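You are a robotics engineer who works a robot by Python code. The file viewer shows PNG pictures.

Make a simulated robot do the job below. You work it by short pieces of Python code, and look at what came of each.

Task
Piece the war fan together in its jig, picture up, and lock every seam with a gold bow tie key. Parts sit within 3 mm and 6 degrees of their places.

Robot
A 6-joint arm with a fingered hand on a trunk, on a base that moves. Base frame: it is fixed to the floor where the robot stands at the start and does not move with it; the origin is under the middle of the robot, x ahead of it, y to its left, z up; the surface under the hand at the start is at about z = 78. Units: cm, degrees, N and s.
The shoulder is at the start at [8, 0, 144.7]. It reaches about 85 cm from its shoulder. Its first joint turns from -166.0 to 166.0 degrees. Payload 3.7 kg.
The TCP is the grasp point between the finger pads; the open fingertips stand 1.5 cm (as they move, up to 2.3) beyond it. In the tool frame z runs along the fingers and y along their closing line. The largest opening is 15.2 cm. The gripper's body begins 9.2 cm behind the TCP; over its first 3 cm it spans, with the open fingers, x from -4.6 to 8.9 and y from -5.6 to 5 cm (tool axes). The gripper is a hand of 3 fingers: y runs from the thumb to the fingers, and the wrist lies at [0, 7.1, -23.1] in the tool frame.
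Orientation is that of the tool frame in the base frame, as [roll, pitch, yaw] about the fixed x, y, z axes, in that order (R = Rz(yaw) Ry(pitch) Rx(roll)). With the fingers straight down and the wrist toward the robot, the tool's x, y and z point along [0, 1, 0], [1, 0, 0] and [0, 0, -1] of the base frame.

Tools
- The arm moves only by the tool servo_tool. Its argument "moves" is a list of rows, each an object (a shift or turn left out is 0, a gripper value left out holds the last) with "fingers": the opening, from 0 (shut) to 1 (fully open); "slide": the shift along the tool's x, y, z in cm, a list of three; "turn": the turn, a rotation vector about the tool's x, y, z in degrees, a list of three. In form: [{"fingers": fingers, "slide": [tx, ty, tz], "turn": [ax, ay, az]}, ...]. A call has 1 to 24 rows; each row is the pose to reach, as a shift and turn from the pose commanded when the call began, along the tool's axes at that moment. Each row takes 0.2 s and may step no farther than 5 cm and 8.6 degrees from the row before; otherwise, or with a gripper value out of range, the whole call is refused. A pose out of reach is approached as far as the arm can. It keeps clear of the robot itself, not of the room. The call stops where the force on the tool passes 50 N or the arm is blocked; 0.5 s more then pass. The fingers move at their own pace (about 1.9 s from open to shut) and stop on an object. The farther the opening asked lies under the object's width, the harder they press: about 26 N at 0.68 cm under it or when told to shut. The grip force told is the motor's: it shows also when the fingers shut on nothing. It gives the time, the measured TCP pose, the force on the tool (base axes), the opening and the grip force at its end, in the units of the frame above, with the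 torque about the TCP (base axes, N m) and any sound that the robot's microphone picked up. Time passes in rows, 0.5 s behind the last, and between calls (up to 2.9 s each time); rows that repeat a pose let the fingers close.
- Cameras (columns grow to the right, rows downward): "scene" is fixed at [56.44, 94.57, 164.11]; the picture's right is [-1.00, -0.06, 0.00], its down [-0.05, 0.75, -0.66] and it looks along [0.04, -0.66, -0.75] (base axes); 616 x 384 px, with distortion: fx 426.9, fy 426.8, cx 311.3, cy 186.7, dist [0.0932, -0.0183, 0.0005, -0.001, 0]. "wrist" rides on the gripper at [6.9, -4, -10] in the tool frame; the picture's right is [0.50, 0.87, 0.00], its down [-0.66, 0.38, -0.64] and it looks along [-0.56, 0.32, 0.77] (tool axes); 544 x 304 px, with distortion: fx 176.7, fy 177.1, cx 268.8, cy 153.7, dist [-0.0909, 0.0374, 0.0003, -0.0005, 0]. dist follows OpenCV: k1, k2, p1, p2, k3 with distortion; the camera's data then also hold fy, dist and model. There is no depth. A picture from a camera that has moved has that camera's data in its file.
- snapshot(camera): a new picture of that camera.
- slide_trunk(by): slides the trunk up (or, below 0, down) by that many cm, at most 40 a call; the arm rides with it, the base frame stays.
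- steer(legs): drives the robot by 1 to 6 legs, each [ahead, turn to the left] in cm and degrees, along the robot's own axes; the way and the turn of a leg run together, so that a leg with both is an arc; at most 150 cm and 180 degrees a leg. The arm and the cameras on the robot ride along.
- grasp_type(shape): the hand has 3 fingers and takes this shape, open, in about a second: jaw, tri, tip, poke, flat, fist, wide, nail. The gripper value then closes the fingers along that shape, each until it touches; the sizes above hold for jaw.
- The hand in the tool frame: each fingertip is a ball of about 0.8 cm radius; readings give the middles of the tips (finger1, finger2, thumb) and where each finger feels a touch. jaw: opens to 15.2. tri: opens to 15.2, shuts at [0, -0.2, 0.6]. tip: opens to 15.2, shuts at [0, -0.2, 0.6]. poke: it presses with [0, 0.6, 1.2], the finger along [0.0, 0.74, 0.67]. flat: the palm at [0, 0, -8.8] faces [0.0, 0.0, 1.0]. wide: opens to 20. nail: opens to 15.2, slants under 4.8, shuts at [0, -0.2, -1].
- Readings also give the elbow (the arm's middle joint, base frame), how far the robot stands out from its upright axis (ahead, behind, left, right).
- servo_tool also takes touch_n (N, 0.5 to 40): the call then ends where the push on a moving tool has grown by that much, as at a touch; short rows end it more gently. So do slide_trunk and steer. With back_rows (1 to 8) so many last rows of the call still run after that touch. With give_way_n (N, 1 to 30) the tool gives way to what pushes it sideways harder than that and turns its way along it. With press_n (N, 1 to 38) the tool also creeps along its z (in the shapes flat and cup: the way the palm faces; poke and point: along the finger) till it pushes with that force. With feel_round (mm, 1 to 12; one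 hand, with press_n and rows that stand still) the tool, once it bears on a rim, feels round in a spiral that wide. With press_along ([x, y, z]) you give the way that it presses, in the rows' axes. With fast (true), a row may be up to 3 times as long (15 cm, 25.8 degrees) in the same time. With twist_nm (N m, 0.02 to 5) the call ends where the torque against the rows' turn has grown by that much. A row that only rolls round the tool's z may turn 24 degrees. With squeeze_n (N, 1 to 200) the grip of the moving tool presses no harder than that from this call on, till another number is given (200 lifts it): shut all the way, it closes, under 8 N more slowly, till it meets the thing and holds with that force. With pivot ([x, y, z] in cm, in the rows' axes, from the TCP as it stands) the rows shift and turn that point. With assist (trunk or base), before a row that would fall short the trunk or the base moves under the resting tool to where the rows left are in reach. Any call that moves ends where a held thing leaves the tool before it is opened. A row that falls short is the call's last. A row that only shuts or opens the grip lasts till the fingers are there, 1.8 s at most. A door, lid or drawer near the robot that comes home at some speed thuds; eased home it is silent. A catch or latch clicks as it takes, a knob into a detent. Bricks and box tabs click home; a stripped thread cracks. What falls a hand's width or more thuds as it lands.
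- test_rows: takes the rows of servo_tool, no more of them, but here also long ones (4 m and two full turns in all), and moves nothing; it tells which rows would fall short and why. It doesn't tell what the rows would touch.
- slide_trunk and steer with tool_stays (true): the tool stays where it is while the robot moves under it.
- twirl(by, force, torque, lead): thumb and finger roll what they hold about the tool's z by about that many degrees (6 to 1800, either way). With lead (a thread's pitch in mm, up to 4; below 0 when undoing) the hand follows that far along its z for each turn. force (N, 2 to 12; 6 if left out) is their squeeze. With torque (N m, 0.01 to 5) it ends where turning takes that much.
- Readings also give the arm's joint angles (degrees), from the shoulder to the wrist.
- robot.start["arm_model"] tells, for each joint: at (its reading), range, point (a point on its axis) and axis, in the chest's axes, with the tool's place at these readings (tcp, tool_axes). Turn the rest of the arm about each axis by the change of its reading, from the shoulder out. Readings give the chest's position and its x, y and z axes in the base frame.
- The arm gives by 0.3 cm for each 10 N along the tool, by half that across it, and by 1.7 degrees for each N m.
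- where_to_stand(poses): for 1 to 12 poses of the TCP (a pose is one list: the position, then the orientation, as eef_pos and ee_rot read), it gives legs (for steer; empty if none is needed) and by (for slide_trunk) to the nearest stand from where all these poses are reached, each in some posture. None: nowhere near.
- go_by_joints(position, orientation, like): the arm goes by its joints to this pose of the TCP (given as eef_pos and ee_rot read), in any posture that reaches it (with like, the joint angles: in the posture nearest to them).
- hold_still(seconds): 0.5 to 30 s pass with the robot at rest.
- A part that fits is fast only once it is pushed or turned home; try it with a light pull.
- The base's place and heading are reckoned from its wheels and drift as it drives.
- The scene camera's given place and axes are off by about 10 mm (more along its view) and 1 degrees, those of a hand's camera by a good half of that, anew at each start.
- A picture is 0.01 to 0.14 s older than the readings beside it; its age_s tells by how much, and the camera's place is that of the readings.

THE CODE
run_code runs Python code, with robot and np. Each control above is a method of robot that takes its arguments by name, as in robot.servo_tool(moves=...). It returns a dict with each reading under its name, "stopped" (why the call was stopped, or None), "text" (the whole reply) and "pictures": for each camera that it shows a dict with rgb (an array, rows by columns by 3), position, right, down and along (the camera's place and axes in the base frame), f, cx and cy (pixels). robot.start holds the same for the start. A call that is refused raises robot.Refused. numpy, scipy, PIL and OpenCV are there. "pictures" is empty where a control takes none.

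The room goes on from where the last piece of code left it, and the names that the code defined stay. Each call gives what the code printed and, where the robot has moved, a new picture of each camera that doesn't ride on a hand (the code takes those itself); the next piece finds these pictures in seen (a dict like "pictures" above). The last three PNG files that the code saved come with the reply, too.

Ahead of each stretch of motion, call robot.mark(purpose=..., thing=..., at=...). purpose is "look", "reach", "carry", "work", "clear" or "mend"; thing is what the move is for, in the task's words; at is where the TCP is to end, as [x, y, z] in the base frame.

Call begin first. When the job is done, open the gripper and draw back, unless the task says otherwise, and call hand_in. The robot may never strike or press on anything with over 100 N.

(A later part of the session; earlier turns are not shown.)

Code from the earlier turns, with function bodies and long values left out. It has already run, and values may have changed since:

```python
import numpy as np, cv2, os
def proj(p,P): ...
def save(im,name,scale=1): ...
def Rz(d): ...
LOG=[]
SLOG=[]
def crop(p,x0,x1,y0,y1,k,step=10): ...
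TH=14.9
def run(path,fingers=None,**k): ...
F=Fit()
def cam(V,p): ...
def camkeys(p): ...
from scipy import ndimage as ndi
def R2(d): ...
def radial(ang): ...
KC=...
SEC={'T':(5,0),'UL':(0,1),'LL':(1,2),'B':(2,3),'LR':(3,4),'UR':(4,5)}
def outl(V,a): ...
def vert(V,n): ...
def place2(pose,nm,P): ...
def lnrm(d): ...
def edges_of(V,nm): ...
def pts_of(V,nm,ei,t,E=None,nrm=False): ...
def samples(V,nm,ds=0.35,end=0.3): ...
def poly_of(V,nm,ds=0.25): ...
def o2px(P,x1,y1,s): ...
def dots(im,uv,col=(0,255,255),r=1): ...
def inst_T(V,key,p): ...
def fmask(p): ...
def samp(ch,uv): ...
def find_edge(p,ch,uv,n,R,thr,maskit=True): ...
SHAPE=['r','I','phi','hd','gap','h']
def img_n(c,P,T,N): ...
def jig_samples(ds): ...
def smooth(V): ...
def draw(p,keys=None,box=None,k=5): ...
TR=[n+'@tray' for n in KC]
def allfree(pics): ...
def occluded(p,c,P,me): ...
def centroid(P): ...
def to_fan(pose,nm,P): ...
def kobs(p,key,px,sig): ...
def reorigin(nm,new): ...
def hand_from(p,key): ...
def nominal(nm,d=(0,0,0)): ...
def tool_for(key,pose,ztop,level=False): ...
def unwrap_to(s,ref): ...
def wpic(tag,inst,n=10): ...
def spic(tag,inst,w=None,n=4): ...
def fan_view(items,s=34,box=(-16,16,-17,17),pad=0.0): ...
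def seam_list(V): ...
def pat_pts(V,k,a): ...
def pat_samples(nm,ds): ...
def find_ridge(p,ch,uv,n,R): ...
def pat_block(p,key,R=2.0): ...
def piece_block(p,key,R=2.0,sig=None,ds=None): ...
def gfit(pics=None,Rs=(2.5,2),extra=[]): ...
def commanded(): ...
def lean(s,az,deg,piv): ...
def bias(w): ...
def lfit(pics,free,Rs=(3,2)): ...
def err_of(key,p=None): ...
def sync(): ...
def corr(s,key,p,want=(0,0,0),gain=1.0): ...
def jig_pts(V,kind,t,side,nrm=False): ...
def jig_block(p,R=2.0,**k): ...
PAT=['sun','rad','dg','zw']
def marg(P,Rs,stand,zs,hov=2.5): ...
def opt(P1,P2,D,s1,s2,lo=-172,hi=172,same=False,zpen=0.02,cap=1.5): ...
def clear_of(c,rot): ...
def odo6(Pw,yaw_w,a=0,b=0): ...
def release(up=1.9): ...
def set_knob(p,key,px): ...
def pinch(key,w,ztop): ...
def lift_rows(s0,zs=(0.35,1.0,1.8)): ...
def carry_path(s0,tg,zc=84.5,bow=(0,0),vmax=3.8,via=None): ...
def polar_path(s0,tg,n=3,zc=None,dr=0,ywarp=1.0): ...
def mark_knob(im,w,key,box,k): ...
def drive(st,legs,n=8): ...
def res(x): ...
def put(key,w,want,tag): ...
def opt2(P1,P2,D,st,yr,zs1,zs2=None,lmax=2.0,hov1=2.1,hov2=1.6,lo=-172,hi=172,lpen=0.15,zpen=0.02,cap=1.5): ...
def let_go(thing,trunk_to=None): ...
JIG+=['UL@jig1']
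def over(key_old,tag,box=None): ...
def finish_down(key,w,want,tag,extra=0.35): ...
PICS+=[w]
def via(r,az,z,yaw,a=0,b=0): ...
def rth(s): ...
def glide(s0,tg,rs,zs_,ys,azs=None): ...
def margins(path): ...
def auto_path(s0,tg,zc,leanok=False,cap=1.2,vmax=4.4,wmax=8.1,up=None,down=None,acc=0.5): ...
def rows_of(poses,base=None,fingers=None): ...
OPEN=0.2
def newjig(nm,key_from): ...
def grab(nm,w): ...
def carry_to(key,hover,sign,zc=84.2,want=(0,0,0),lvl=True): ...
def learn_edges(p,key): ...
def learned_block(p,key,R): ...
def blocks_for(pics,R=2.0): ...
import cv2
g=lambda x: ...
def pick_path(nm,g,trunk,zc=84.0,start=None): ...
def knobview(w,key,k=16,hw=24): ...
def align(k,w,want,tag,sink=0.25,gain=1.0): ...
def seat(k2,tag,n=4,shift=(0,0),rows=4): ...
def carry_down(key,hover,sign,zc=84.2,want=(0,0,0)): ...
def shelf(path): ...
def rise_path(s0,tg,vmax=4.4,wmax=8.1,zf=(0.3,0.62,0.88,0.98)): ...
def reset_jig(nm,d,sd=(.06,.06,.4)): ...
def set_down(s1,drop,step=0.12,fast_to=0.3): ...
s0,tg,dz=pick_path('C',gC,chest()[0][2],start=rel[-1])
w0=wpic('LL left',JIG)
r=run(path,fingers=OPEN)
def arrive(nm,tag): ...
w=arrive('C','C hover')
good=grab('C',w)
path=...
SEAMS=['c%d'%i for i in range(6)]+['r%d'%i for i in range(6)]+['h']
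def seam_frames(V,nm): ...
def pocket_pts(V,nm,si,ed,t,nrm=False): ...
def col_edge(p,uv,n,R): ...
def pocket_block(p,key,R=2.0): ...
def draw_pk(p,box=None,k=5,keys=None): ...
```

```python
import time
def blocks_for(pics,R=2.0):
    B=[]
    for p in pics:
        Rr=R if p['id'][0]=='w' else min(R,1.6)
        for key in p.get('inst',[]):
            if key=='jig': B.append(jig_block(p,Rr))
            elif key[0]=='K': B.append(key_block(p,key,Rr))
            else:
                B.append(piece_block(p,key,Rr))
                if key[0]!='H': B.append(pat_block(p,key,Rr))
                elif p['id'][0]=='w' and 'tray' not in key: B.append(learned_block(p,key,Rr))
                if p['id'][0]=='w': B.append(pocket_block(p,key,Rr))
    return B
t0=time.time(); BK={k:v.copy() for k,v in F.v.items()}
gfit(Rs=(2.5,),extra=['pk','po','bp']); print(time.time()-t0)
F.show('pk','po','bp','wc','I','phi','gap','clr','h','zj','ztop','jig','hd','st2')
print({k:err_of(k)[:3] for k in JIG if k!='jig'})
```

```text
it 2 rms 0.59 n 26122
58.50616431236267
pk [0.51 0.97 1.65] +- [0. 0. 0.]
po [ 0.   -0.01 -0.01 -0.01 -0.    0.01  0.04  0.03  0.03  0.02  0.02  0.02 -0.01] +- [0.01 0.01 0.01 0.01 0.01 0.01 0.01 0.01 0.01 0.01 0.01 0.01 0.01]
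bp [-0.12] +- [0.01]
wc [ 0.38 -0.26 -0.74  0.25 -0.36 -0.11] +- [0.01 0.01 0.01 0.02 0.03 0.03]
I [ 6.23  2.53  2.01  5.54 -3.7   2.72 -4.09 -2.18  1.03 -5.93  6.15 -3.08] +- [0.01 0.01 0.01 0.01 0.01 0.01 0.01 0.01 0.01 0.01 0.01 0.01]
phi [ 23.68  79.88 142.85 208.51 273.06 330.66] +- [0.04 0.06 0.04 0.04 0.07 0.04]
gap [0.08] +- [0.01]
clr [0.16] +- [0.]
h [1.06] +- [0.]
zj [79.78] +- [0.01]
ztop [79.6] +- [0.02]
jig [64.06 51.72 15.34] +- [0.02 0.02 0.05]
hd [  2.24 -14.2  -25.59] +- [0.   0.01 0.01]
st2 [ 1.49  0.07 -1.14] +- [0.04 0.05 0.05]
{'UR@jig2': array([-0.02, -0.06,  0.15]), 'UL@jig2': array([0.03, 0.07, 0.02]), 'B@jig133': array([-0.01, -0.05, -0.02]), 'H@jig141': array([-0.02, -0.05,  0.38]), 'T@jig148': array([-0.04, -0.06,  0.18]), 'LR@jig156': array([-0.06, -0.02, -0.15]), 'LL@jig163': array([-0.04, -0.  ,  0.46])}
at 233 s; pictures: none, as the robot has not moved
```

```python
ZJT=F.v['zj'][0]+F.v['h'][0]; print(ZJT)
h0=hand_from(LOG[65],'C@tray2'); print(h0.round(2)); F.add('C@hand',h0,[.06,.06,.06,2,2,2],over=True)
path,m=carry_to('C@hand',1.7,+1,zc=84.6,want=(-0.02,-0.02,0)); assert m>0.5
robot.mark(purpose='carry',thing='centre piece of the fan',at=[float(path[-1][0]),float(path[-1][1]),80.6])
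r=run(path)
if r['stopped'] is None:
    w,k=over('C@hand','C over'); save(draw_pk(w,k=3),'d1.png')
```

```text
80.8432487042808
[-0.04 -0.   -0.25  0.29 -0.11 40.08]
shape [0. 0. 0. 0. 0. 0. 0. 0. 0.] worst margin 1.20
n 15 reach margin 1.2 j6 min -97.5 j7 160..161 (max abs 162) elbow z 89.6 j2max 65 j4 37..95
{'stopped': None, 'time': 237.3, 'eef_pos': [62.93, 52.58, 82.31], 'ee_rot': [179.7, -0.3, -23.3], 'wrist_force': [0.6, 0.8, 0.3], 'torque': [0.0, 0.0, 0.02], 'gripper_width': 1.51, 'grip_force': 4.8, 'joint angles': [-14.9, 38.4, 0.0, 96.0, 16.9, -97.5, 160.6]}
it 2 rms 0.67 n 667
C@hand166 [ 0.01 -0.04 -0.29  0.03  0.19 40.94] +- [0.01 0.01 0.02 0.24 0.21 0.13]
w66 [ 0.05  0.03 -0.   -0.   -0.1   0.09] +- [0.   0.   0.   0.03 0.03 0.02]
C over [-0.06 -0.08  1.26 82.58 -0.37  0.45]
at 237 s; pictures: scene, d1.png
```

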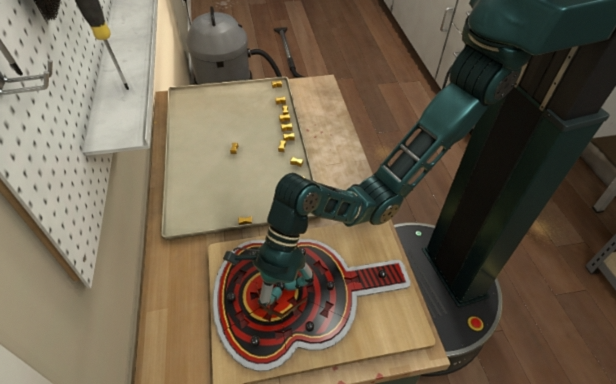

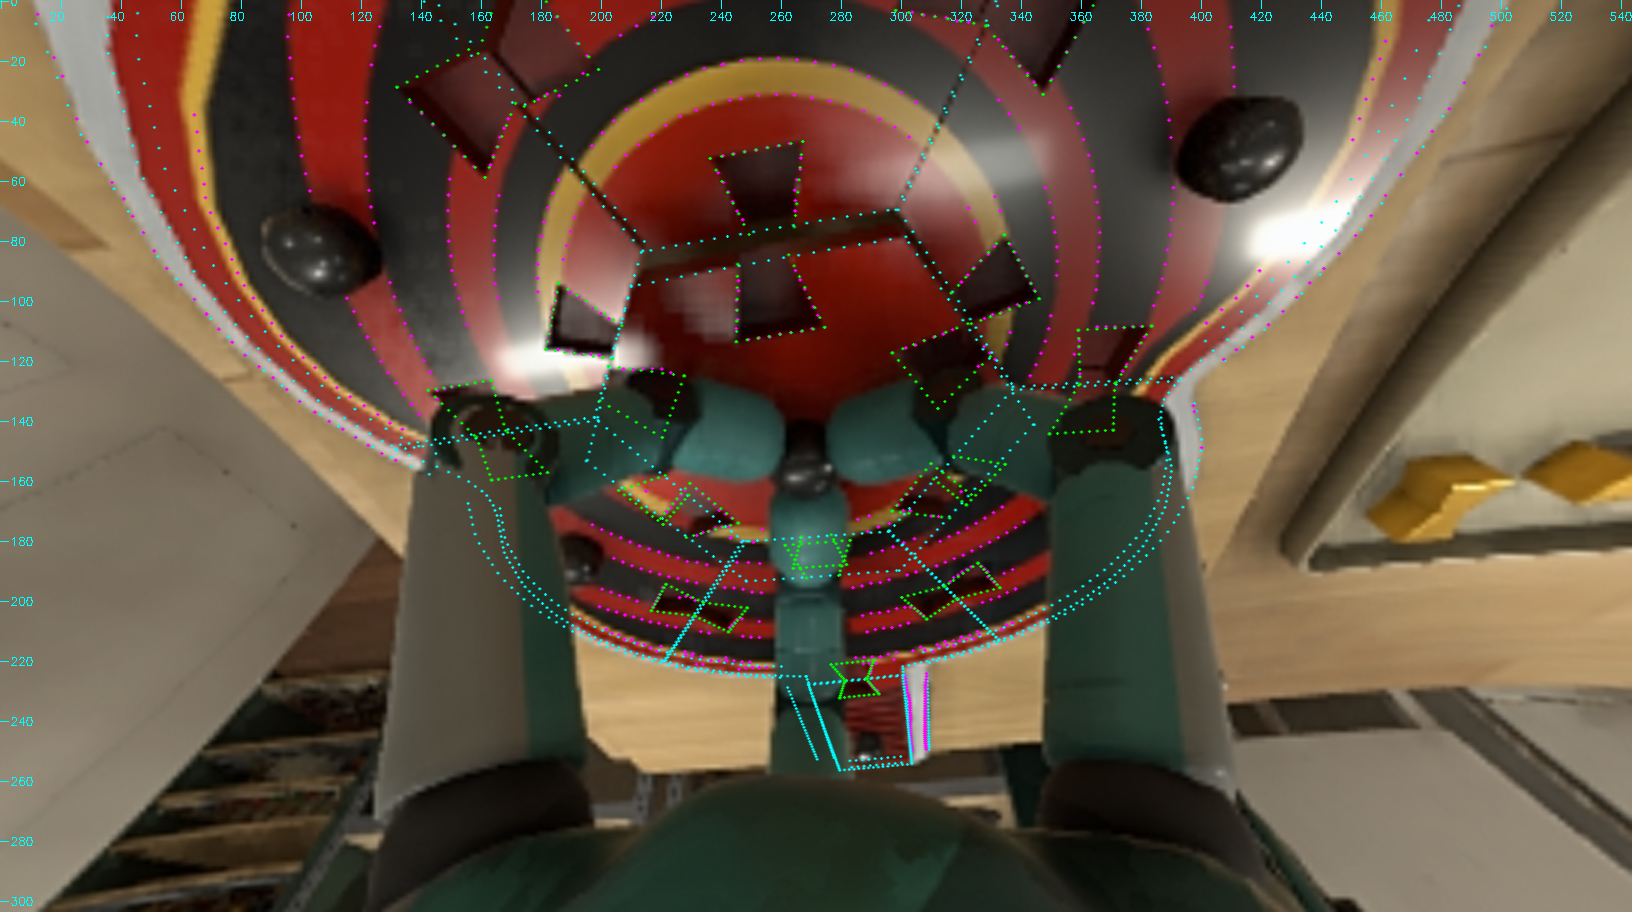

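```python
JP=[x for x in JIG if x!='jig']
for x in JP: F.m[x]=F.v[x].copy(); F.sd[x]=np.array([.04,.04,.3])
lfit([w,LOG[63],LOG[56]],[k]+JP,Rs=(2,)); print({kk:err_of(kk,w)[:3] for kk in JP+[k]})
from scipy.optimize import minimize
def c_gaps(d):
    pose=nominal('C',d); out=[]
    for e in edges_of(F.v,'C'):
        nb=[x for x in JP if any(q[0]=='seg' and q[3]==e[3] for q in edges_of(F.v,x.split('@')[0]))][0]; nm=nb.split('@')[0]
        n=lnrm(e[2]-e[1]); Pc=(np.array([e[1],e[2]])+n*F.v['gap'][0]/2-KC['C'])@R2(pose[2]).T+pose[:2]
        q=F.v[nb]; Pn=(np.array([e[1],e[2]])-n*F.v['gap'][0]/2-KC[nm])@R2(q[2]).T+q[:2]
        out.append((Pc-Pn)@(R2(pose[2])@n))
    return np.array(out)
res_=minimize(lambda d:np.sum(np.exp(-c_gaps(d)/0.03)),np.zeros(3),method='Nelder-Mead',options=dict(initial_simplex=np.vstack([np.zeros(3),np.diag([.05,.05,.3])]))); wantC=res_.x; print(wantC.round(3),c_gaps(wantC).round(2))
```

```text
it 3 rms 0.59 n 1702
{'UR@jig2': array([ 0.  , -0.08,  0.09]), 'UL@jig2': array([0.02, 0.09, 0.16]), 'B@jig133': array([-0.02, -0.06,  0.03]), 'H@jig141': array([-0.02, -0.06,  0.31]), 'T@jig148': array([-0.03, -0.06,  0.35]), 'LR@jig156': array([-0.06, -0.03, -0.21]), 'LL@jig163': array([-0.04,  0.  ,  0.43]), 'C@hand166': array([-0.07, -0.09,  1.29])}
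[-0.019 -0.021  0.182] [[0.08 0.06]
 [0.19 0.19]
 [0.13 0.1 ]
 [0.07 0.08]
 [0.09 0.14]
 [0.14 0.15]]
at 237 s; pictures: none, as the robot has not moved
```

```python
w,k=align(k,w,wantC,'C over2',sink=0.45,gain=0.95); print(c_gaps(err_of(k,w)[:3]).round(2).ravel()); save(draw_pk(w,(130,420,30,240),5),'d1.png')
```

```text
n 2 reach margin 14.7 j6 min -97.4 j7 162..162 (max abs 162) elbow z 89.4 j2max 38 j4 96..96
{'stopped': None, 'time': 238.2, 'eef_pos': [63.12, 52.8, 81.75], 'ee_rot': [179.8, -0.4, -24.6], 'wrist_force': [-0.4, -0.7, 0.2], 'torque': [0.0, 0.03, 0.01], 'gripper_width': 1.5, 'grip_force': 4.4, 'joint angles': [-15.2, 38.0, 0.0, 95.6, 16.0, -96.4, 161.5]}
it 3 rms 0.64 n 681
C@hand167 [ 0.05 -0.05 -0.35  0.86  0.08 41.41] +- [0.02 0.01 0.02 0.25 0.22 0.13]
w67 [-0.   -0.02  0.08 -0.02 -0.02  0.13] +- [0.   0.   0.   0.02 0.03 0.02]
C over2 [ 0.07  0.03  0.45 82.21 -0.63 -0.38]
[-0.02 -0.01  0.09  0.11  0.1   0.11  0.15  0.18  0.17  0.24  0.13  0.16]
at 238 s; pictures: scene, d1.png
```

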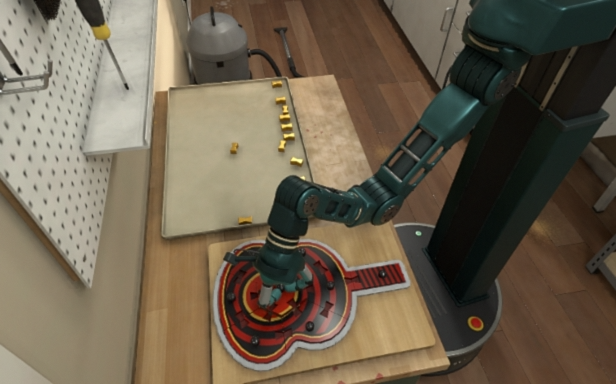

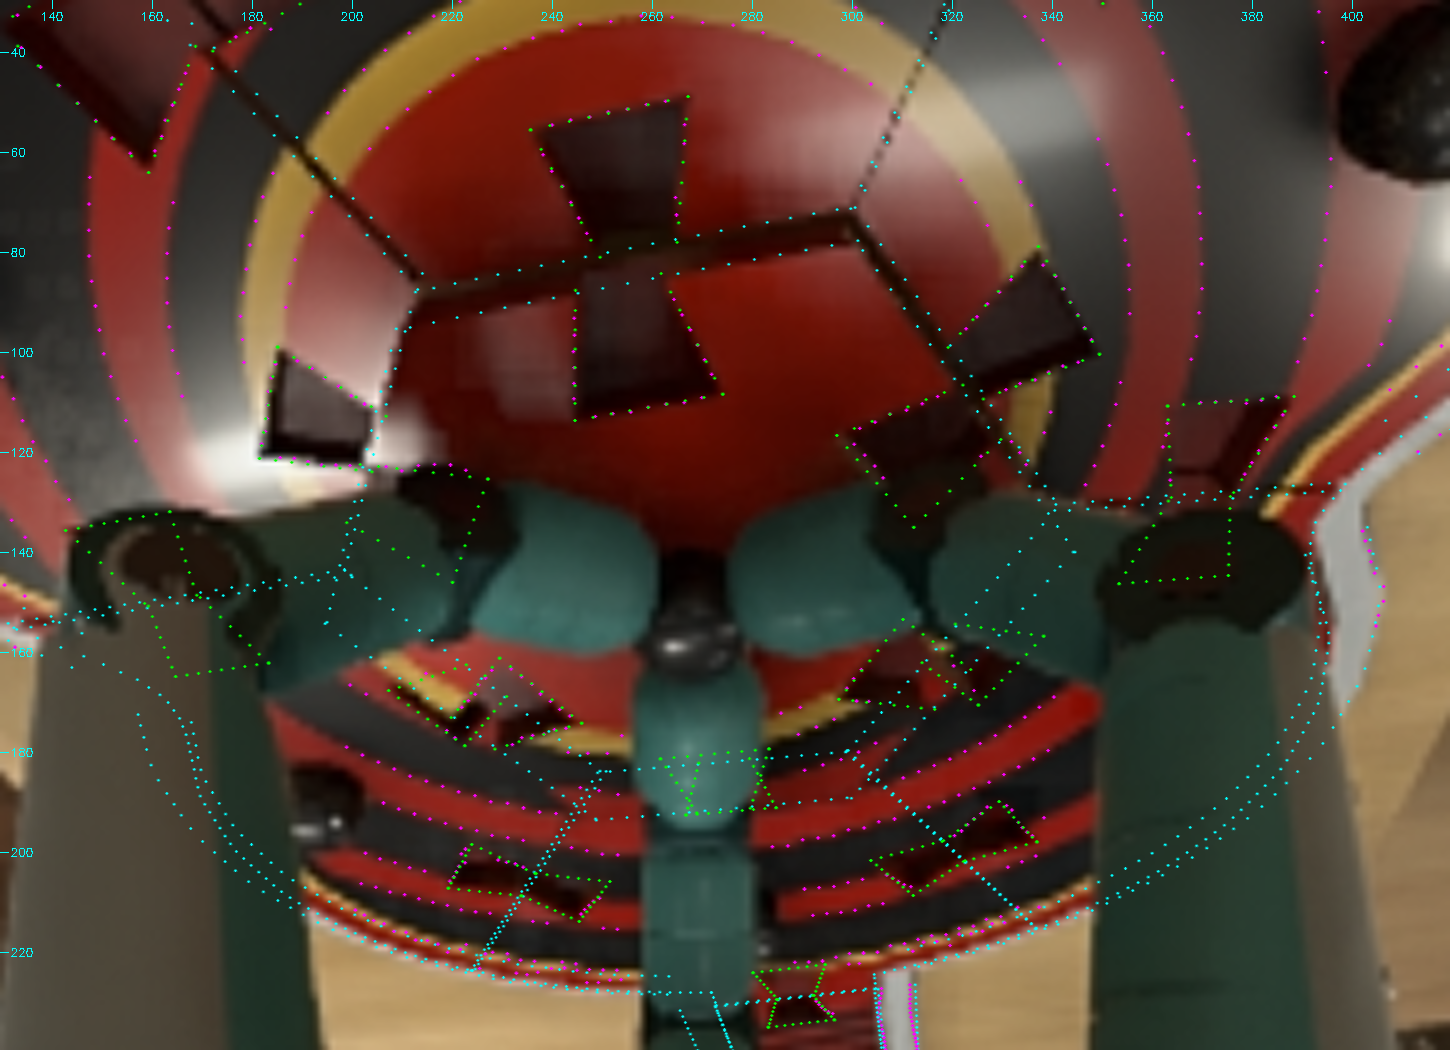

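```python
F.add(k,np.r_[-0.02,-0.01,-0.25,F.v[k][3:]],[.05,.05,.012,2,2,3],over=True); lfit([w],[k]); F.show(k); e=err_of(k,w); print(e,c_gaps(e[:3]).round(2).ravel())
w,k2=put(k,w,wantC,'C down'); save(draw_pk(w,(130,420,30,240),5),'d1.png')
```

```text
it 3 rms 0.63 n 673
C@hand167 [-0.01 -0.03 -0.26  0.57 -0.51 41.28] +- [0.01 0.01 0.01 0.25 0.2  0.14]
[ 0.01  0.05  0.31 82.12  0.03 -0.37] [0.04 0.04 0.11 0.13 0.07 0.05 0.09 0.11 0.16 0.22 0.18 0.2 ]
n 12 reach margin 14.4 j6 min -96.7 j7 162..161 (max abs 162) elbow z 88.6 j2max 38 j4 95..96
{'stopped': "stopped in row 12: the force on the tool changed by as much as was asked; the commanded pose now lies on the row's line, as far along as the tool got", 'time': 241.0, 'eef_pos': [63.01, 52.6, 80.62], 'ee_rot': [179.8, -0.4, -24.6], 'wrist_force': [0.1, 0.3, 1.3], 'torque': [0.01, -0.04, -0.04], 'gripper_width': 1.5, 'grip_force': 5.0, 'joint angles': [-15.2, 36.6, 0.0, 95.1, 15.9, -94.6, 160.9]}
it 2 rms 0.55 n 673
C down [-0.05 -0.03  0.2  80.91 -0.75  0.1 ] [[0.73, 0.37, -0.88], [-0.86, 0.58, -0.96], [0.02, -1.09, -0.88]]
at 241 s; pictures: scene, d1.png
```

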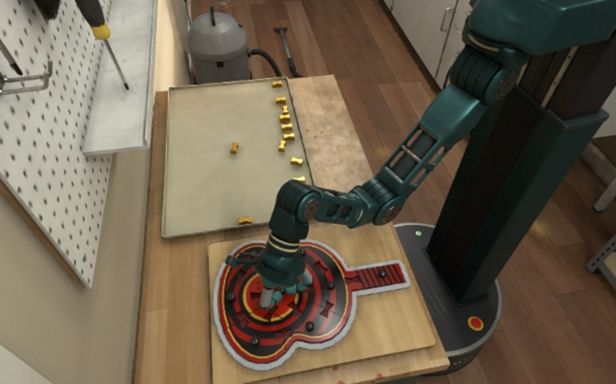

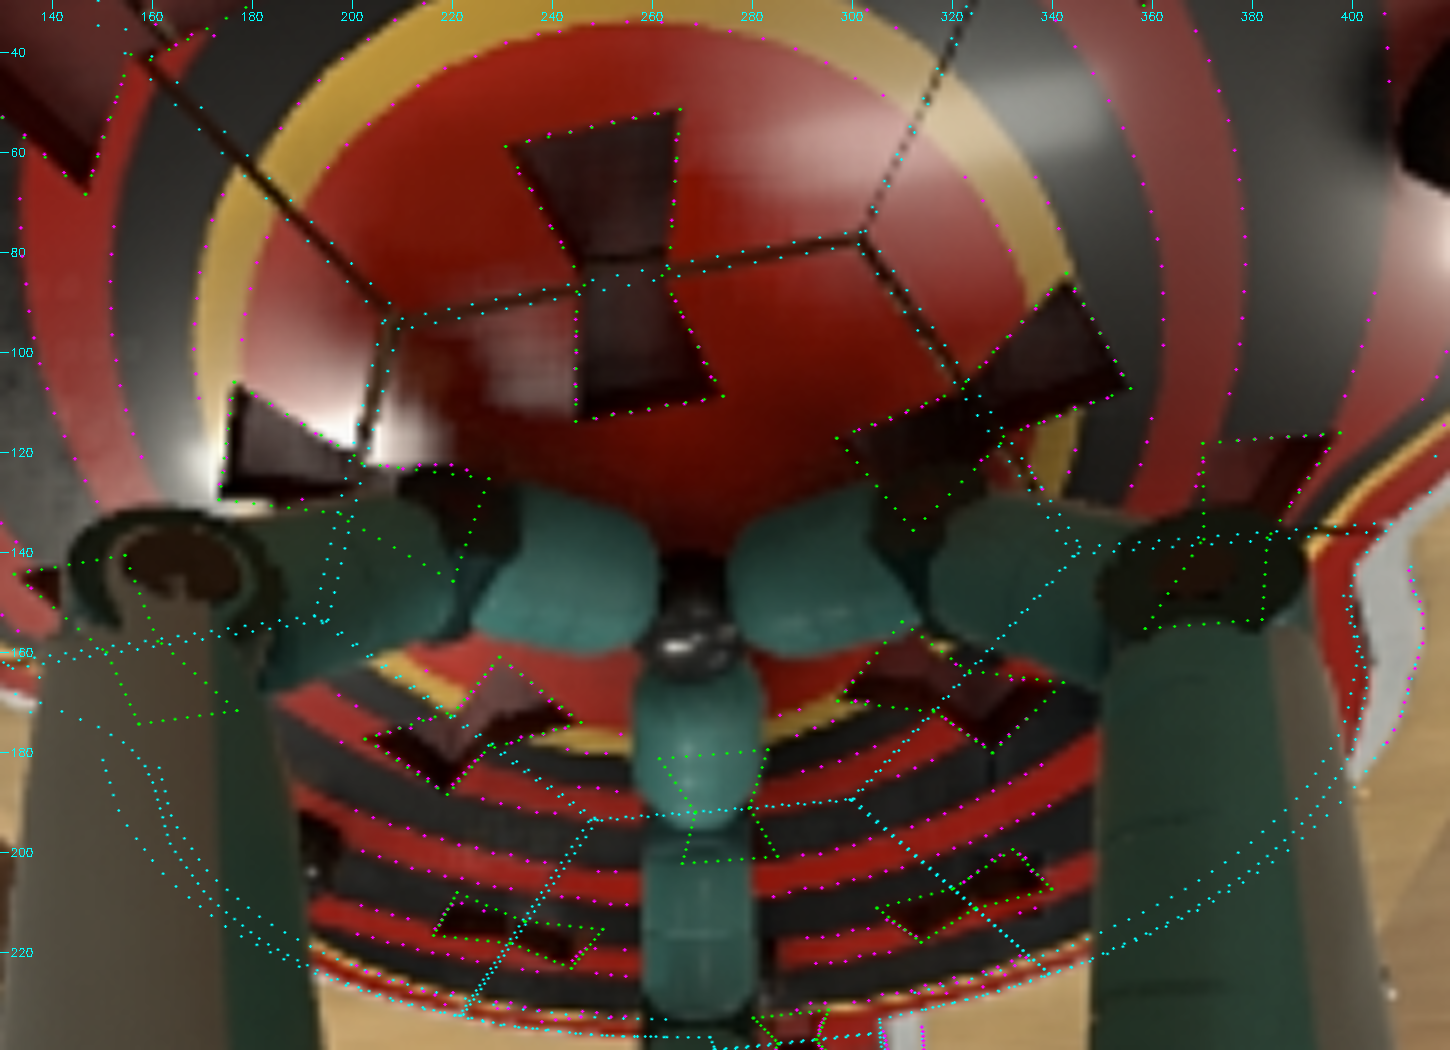

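```python
F.add('C@jig1',nominal('C',(-0.05,-0.03,0.2)),[.05,.05,.4]); kC=newjig('C','C@jig1'); reset_jig('C',(-0.05,-0.03,0.2),(.05,.05,.4))
w['inst']=list(JIG); PICS.append(w); JP=[x for x in JIG if x!='jig']; lfit([w,LOG[66],LOG[67]],JP,Rs=(2,)); print({kk:err_of(kk,w)[:3] for kk in JP})
G=lambda p:dict(rgb=255*(np.clip(p['rgb'],0,255)/255.)**0.7)
a=crop(G(LOG[58]),115,195,45,110,10); b=crop(G(LOG[42]),250,330,5,70,10)
c_=crop(G(LOG[42]),180,260,160,225,10); d_=crop(G(LOG[43]),180,260,175,240,10)
save(np.vstack([np.hstack([a,b]),np.hstack([c_,d_])]),'d1.png')
a=crop(G(LOG[59]),195,335,200,245,12); b=crop(G(LOG[58]),200,340,185,230,12); save(np.vstack([a,b]),'d2.png')
a=crop(G(LOG[66]),444,544,135,195,8); b=crop(G(LOG[64]),420,520,150,210,8); c_=crop(G(LOG[51]),265,365,190,250,8); d_=crop(G(LOG[59]),85,185,65,125,8); save(np.vstack([np.hstack([a,b]),np.hstack([c_,d_])]),'d3.png')
```

```text
it 3 rms 0.59 n 2026
{'UR@jig2': array([ 0.03, -0.11,  0.05]), 'UL@jig2': array([0.06, 0.07, 0.08]), 'B@jig133': array([ 0.01, -0.04,  0.14]), 'H@jig141': array([-0.06, -0.08,  0.23]), 'T@jig148': array([ 0.01, -0.09,  0.29]), 'LR@jig156': array([-0.02, -0.04, -0.28]), 'LL@jig163': array([ 0.01, -0.  ,  0.32]), 'C@jig169': array([-0.06, -0.03, -0.  ])}
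at 241 s; pictures: d1.png, d2.png, d3.png
```

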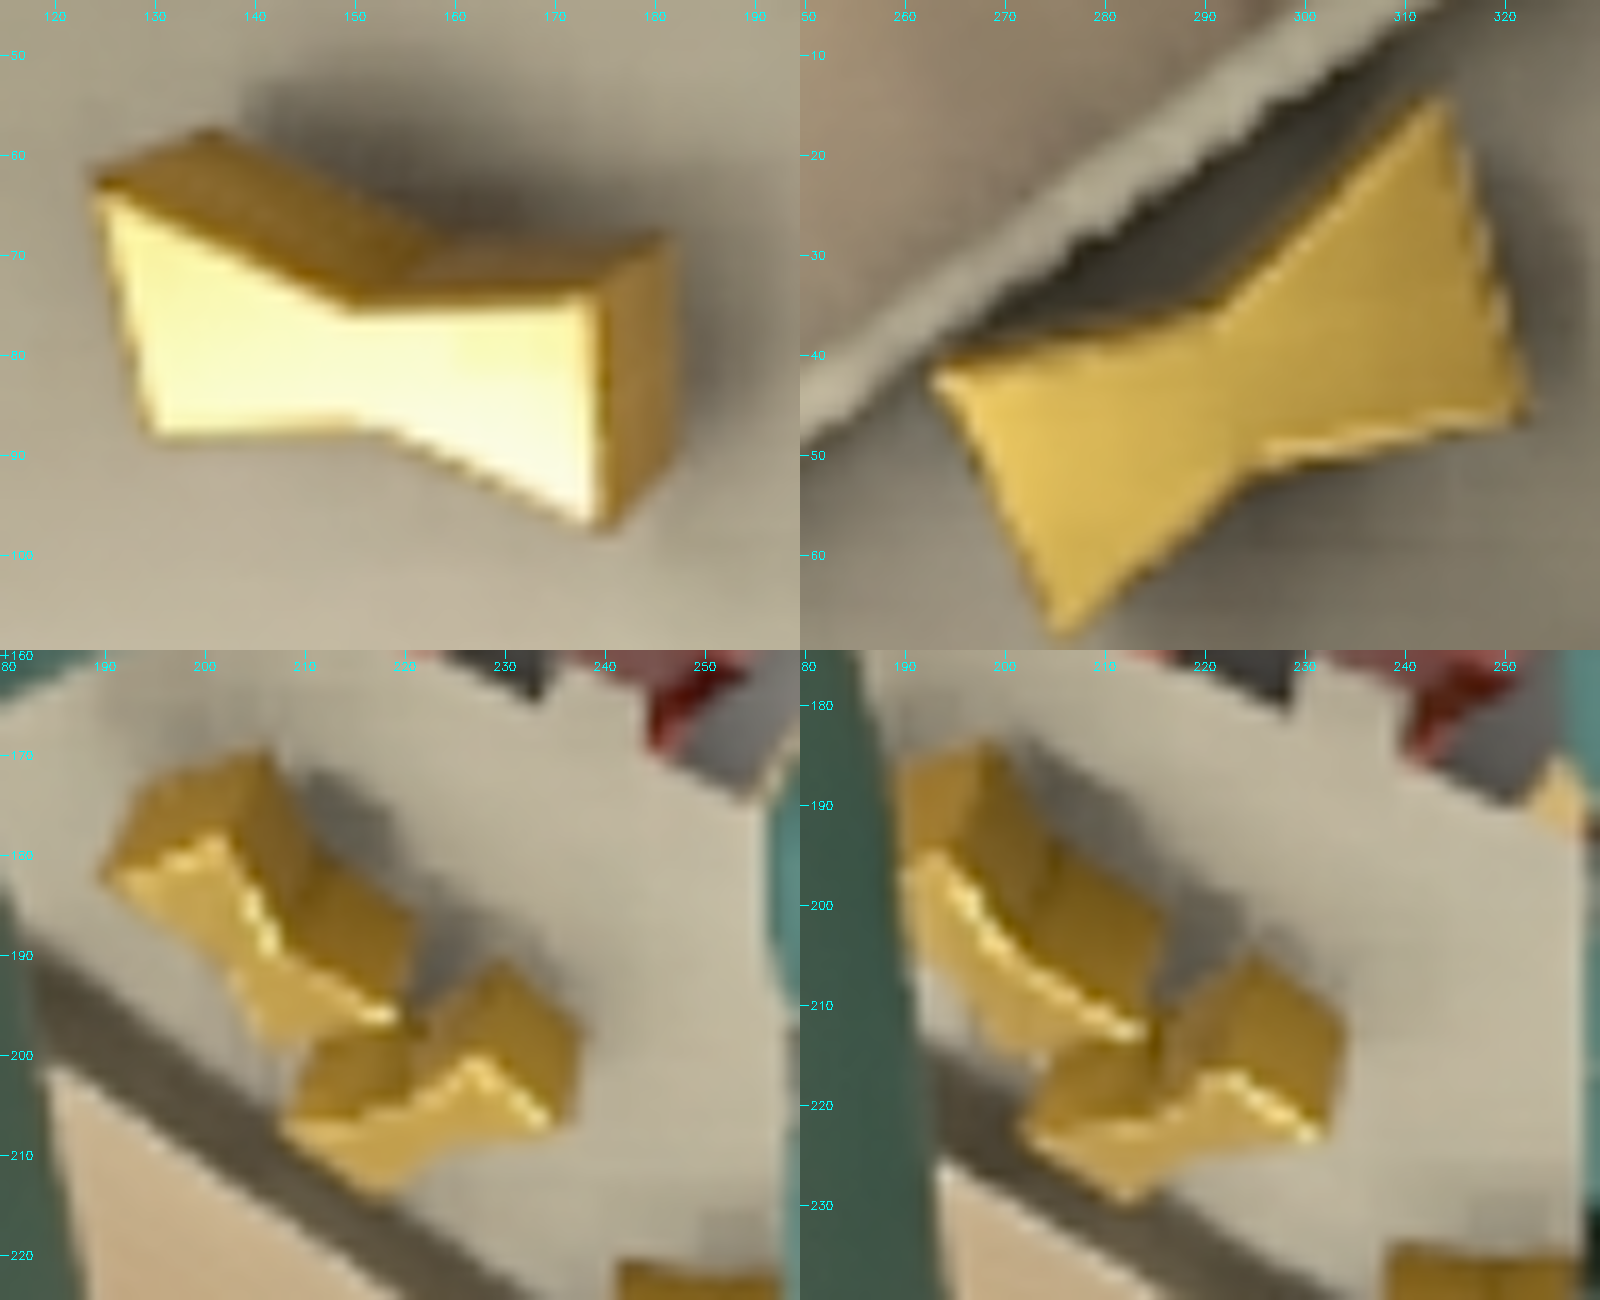

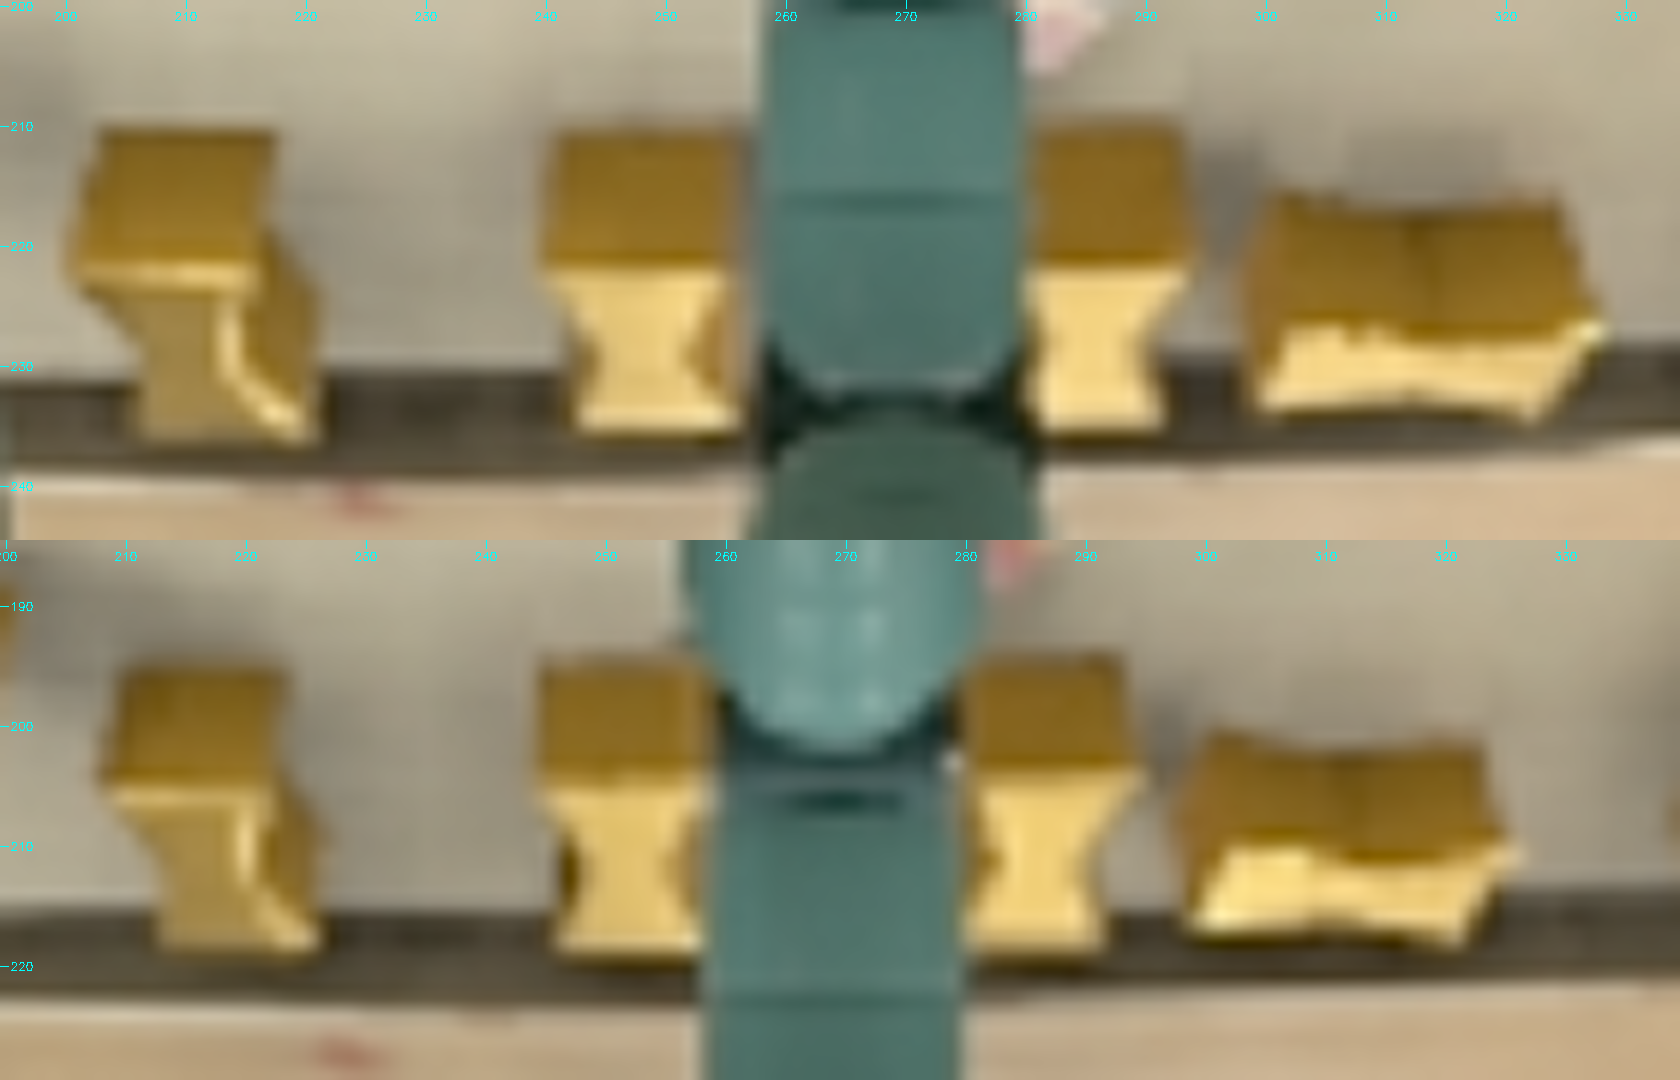

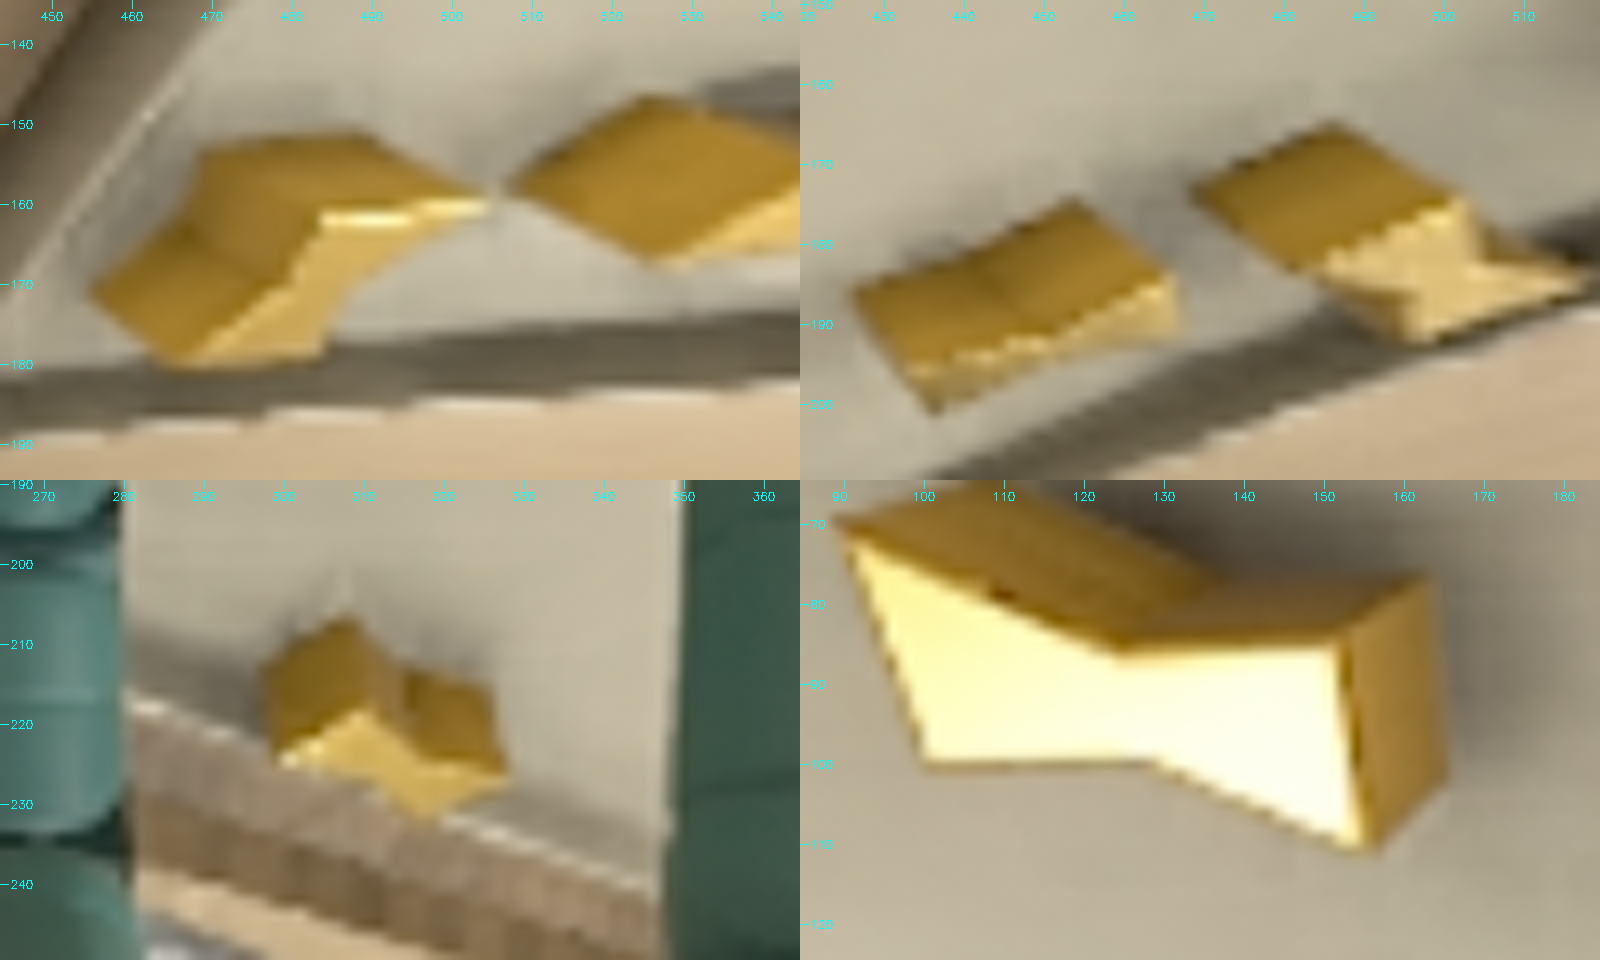

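```python
F.add('kk',[0.43,0.87,1.57,1.75],[.1,.1,.1,.3],over=True); F.add('bk',[0.0],[0.25],over=True)
def key_poly(V):
    a,b,l,H=V['kk']; return np.array([(l,-b),(l,b),(0,a),(-l,b),(-l,-b),(0,-a)])
def key_T(V,key,p):
    st=key.split('@')[1]; e=V[key]
    if st.startswith('hand'): return inst_T(V,key,p)
    z=V['ztop'][0]-V['h'][0]+V['kk'][3] if st.startswith('tray') else e[3]
    return Rz(e[2]),np.array([e[0],e[1],z])
def key_faces(V,key,p,c,zb=None):
    R,t=key_T(V,key,p); Q=key_poly(V); H=V['kk'][3] if zb is None else zb
    T=proj(c,np.c_[Q,np.zeros(6)]@R.T+t).astype(np.float32); B=proj(c,np.c_[Q,np.full(6,-H)]@R.T+t).astype(np.float32)
    return [T,B]+[np.array([T[i],T[(i+1)%6],B[(i+1)%6],B[i]]) for i in range(6)]
def in_faces(Fs,uv,tol=0.0):
    return np.array([any(cv2.pointPolygonTest(f,(float(a),float(b)),True)>-tol for f in Fs) for a,b in uv],bool)
def goldness(c): return (c[:,1]>0.52*c[:,0])&(c[:,2]<0.55*c[:,1]+np.clip(c[:,1]-190,0,None)*1.6)&(c[:,0]>55)&(c[:,0]>c[:,1]-6)
def key_local(V,i,t,lev):
    Q=key_poly(V); return np.c_[Q[i]+(Q[(i+1)%6]-Q[i])*t[:,None],-lev*V['kk'][3]]
def key_block(p,key,R=2.0):
    V=F.v; c=cam(V,p); Rw,tw=key_T(V,key,p); none=(lambda V:np.zeros(0)),[]; sc=p['id'][0]=='s'; st=key.split('@')[1]
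    u0=proj(c,tw); Hh,Ww=p['rgb'].shape[:2]
    if not(-20<u0[0]<Ww+20 and -20<u0[1]<Hh+20): return none
    Q=key_poly(V); E=np.roll(Q,-1,0)-Q; No=np.c_[-lnrm(E),np.zeros(6)]@Rw.T
    mid=np.c_[Q+E/2,np.zeros(6)]@Rw.T+tw; facing=np.sum((c['position']-mid)*No,1)>0
    px=c['f']/np.linalg.norm(tw-c['position']); ns=int(np.clip(1.6*px/1.8,2,8)); L=[]
    vis=1.0 if not st.startswith('jig') else (V[key][3]-ZJT)/V['kk'][3]
    vis=min(vis,p.get('kvis',1.0)) if st.startswith('hand') else vis
    for i in range(6):
        for t in np.linspace(.17,.83,ns):
            if not facing[i]: L.append((i,t,0,0))
            elif vis>=1: L.append((i,t,1,0))
        if facing[i]!=facing[i-1] and i not in(2,5):
            for lv in np.linspace(.17,.83,ns):
                if lv<vis-0.1: L.append((i,0,lv,1))
    i,t,lev,ver=[np.array(x) for x in zip(*L)]; i=i.astype(int); lev=lev.astype(float); t=t.astype(float); P=key_local(V,i,t,lev)@Rw.T+tw
    N=np.where(ver[:,None]>0,No[i]+No[i-1],No[i]); T=np.where(ver[:,None]>0,Rw[:,2],np.cross(Rw[:,2],No[i])); uv,n=img_n(c,P,T,N)
    ok=(uv[:,0]>3)&(uv[:,0]<Ww-4)&(uv[:,1]>3)&(uv[:,1]<Hh-4)
    if not ok.any(): return none
    i,t,lev,P,uv,n=[x[ok] for x in (i,t,lev,P,uv,n)]
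    Fs=key_faces(V,key,p,c); inn=in_faces(Fs,uv-1.2*n); out=in_faces(Fs,uv+1.2*n)
    flip=out&~inn; n[flip]*=-1; ok=inn!=out; ok&=~in_faces(Fs,uv+2.2*n)
    for k2_ in p.get('inst',[]):
        if k2_[0]=='K' and k2_!=key and np.linalg.norm(proj(c,key_T(V,k2_,p)[1])-u0)<70: ok&=~in_faces(key_faces(V,k2_,p,c),uv,2.5)
    off,g_,pk,ci,co=col_edge(p,uv,n,R); ok&=g_&(pk>9)&goldness(ci)&~goldness(co)
    sg=np.sign(co.sum(1)-ci.sum(1)); i,t,lev,n,sg,m=i[ok],t[ok],lev[ok],n[ok],sg[ok],(uv+off[:,None]*n)[ok]
    def fn(V):
        if len(t)==0: return np.zeros(0)
        Rw,tw=key_T(V,key,p); return (np.sum((proj(cam(V,p),key_local(V,i,t,lev)@Rw.T+tw)-m)*n,1)+sg*V['bp'][0]+V['bk'][0])/0.5
    p.setdefault('meas',{})[key]=(m,uv); ks=camkeys(p)+['kk','bk','bp',key,'ztop','h']
    if sc and 'wpic' in p: ks+=camkeys(p['wpic'])
    return fn,ks
def draw_k(p,box=None,k=5,keys=None,pk=True):
    keys=keys or p['inst']; x0,x1,y0,y1=box or (0,p['rgb'].shape[1],0,p['rgb'].shape[0]); c=cam(F.v,p)
    oth=[x for x in keys if x[0]!='K']; im=draw_pk(p,box,k,oth) if (oth and pk) else crop(p,x0,x1,y0,y1,k,20)
    for key in keys:
        if key[0]!='K': continue
        Fs=key_faces(F.v,key,p,c)
        if np.abs(Fs[0]).max()>2000: continue
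        for f,col in ((Fs[0],(0,255,255)),(Fs[1],(60,120,255))):
            dots(im,(np.vstack([np.linspace(f[j],f[(j+1)%6],7) for j in range(6)])-[x0,y0]+.5)*k-.5,col,0.8)
        if key in p.get('meas',{}): dots(im,(p['meas'][key][0]-[x0,y0]+.5)*k-.5,(255,0,255),1.2)
    return im
K0=[(76.5,32.8,0),(62,28,0),(64,22.8,90),(64.5,19,0),(66,11.5,0),(70.8,5.5,90),(69,1.3,0),(70,-2.5,0),(71,-6.5,0),(71.8,-10.7,90),(73.8,-14.7,0),(76,-22.8,0),(84.2,8,90)]
KT=['K%d@tray'%i for i in range(13)]
for kk_,q in zip(KT,K0): F.add(kk_,[q[0],q[1],q[2]+TH],[1,1,15],over=True)
save(draw_k(LOG[57],(20,380,10,150),4,KT),'d1.png'); save(draw_k(SLOG[29],(220,330,70,235),7,KT),'d2.png')
```

```text
at 241 s; pictures: d1.png, d2.png
```

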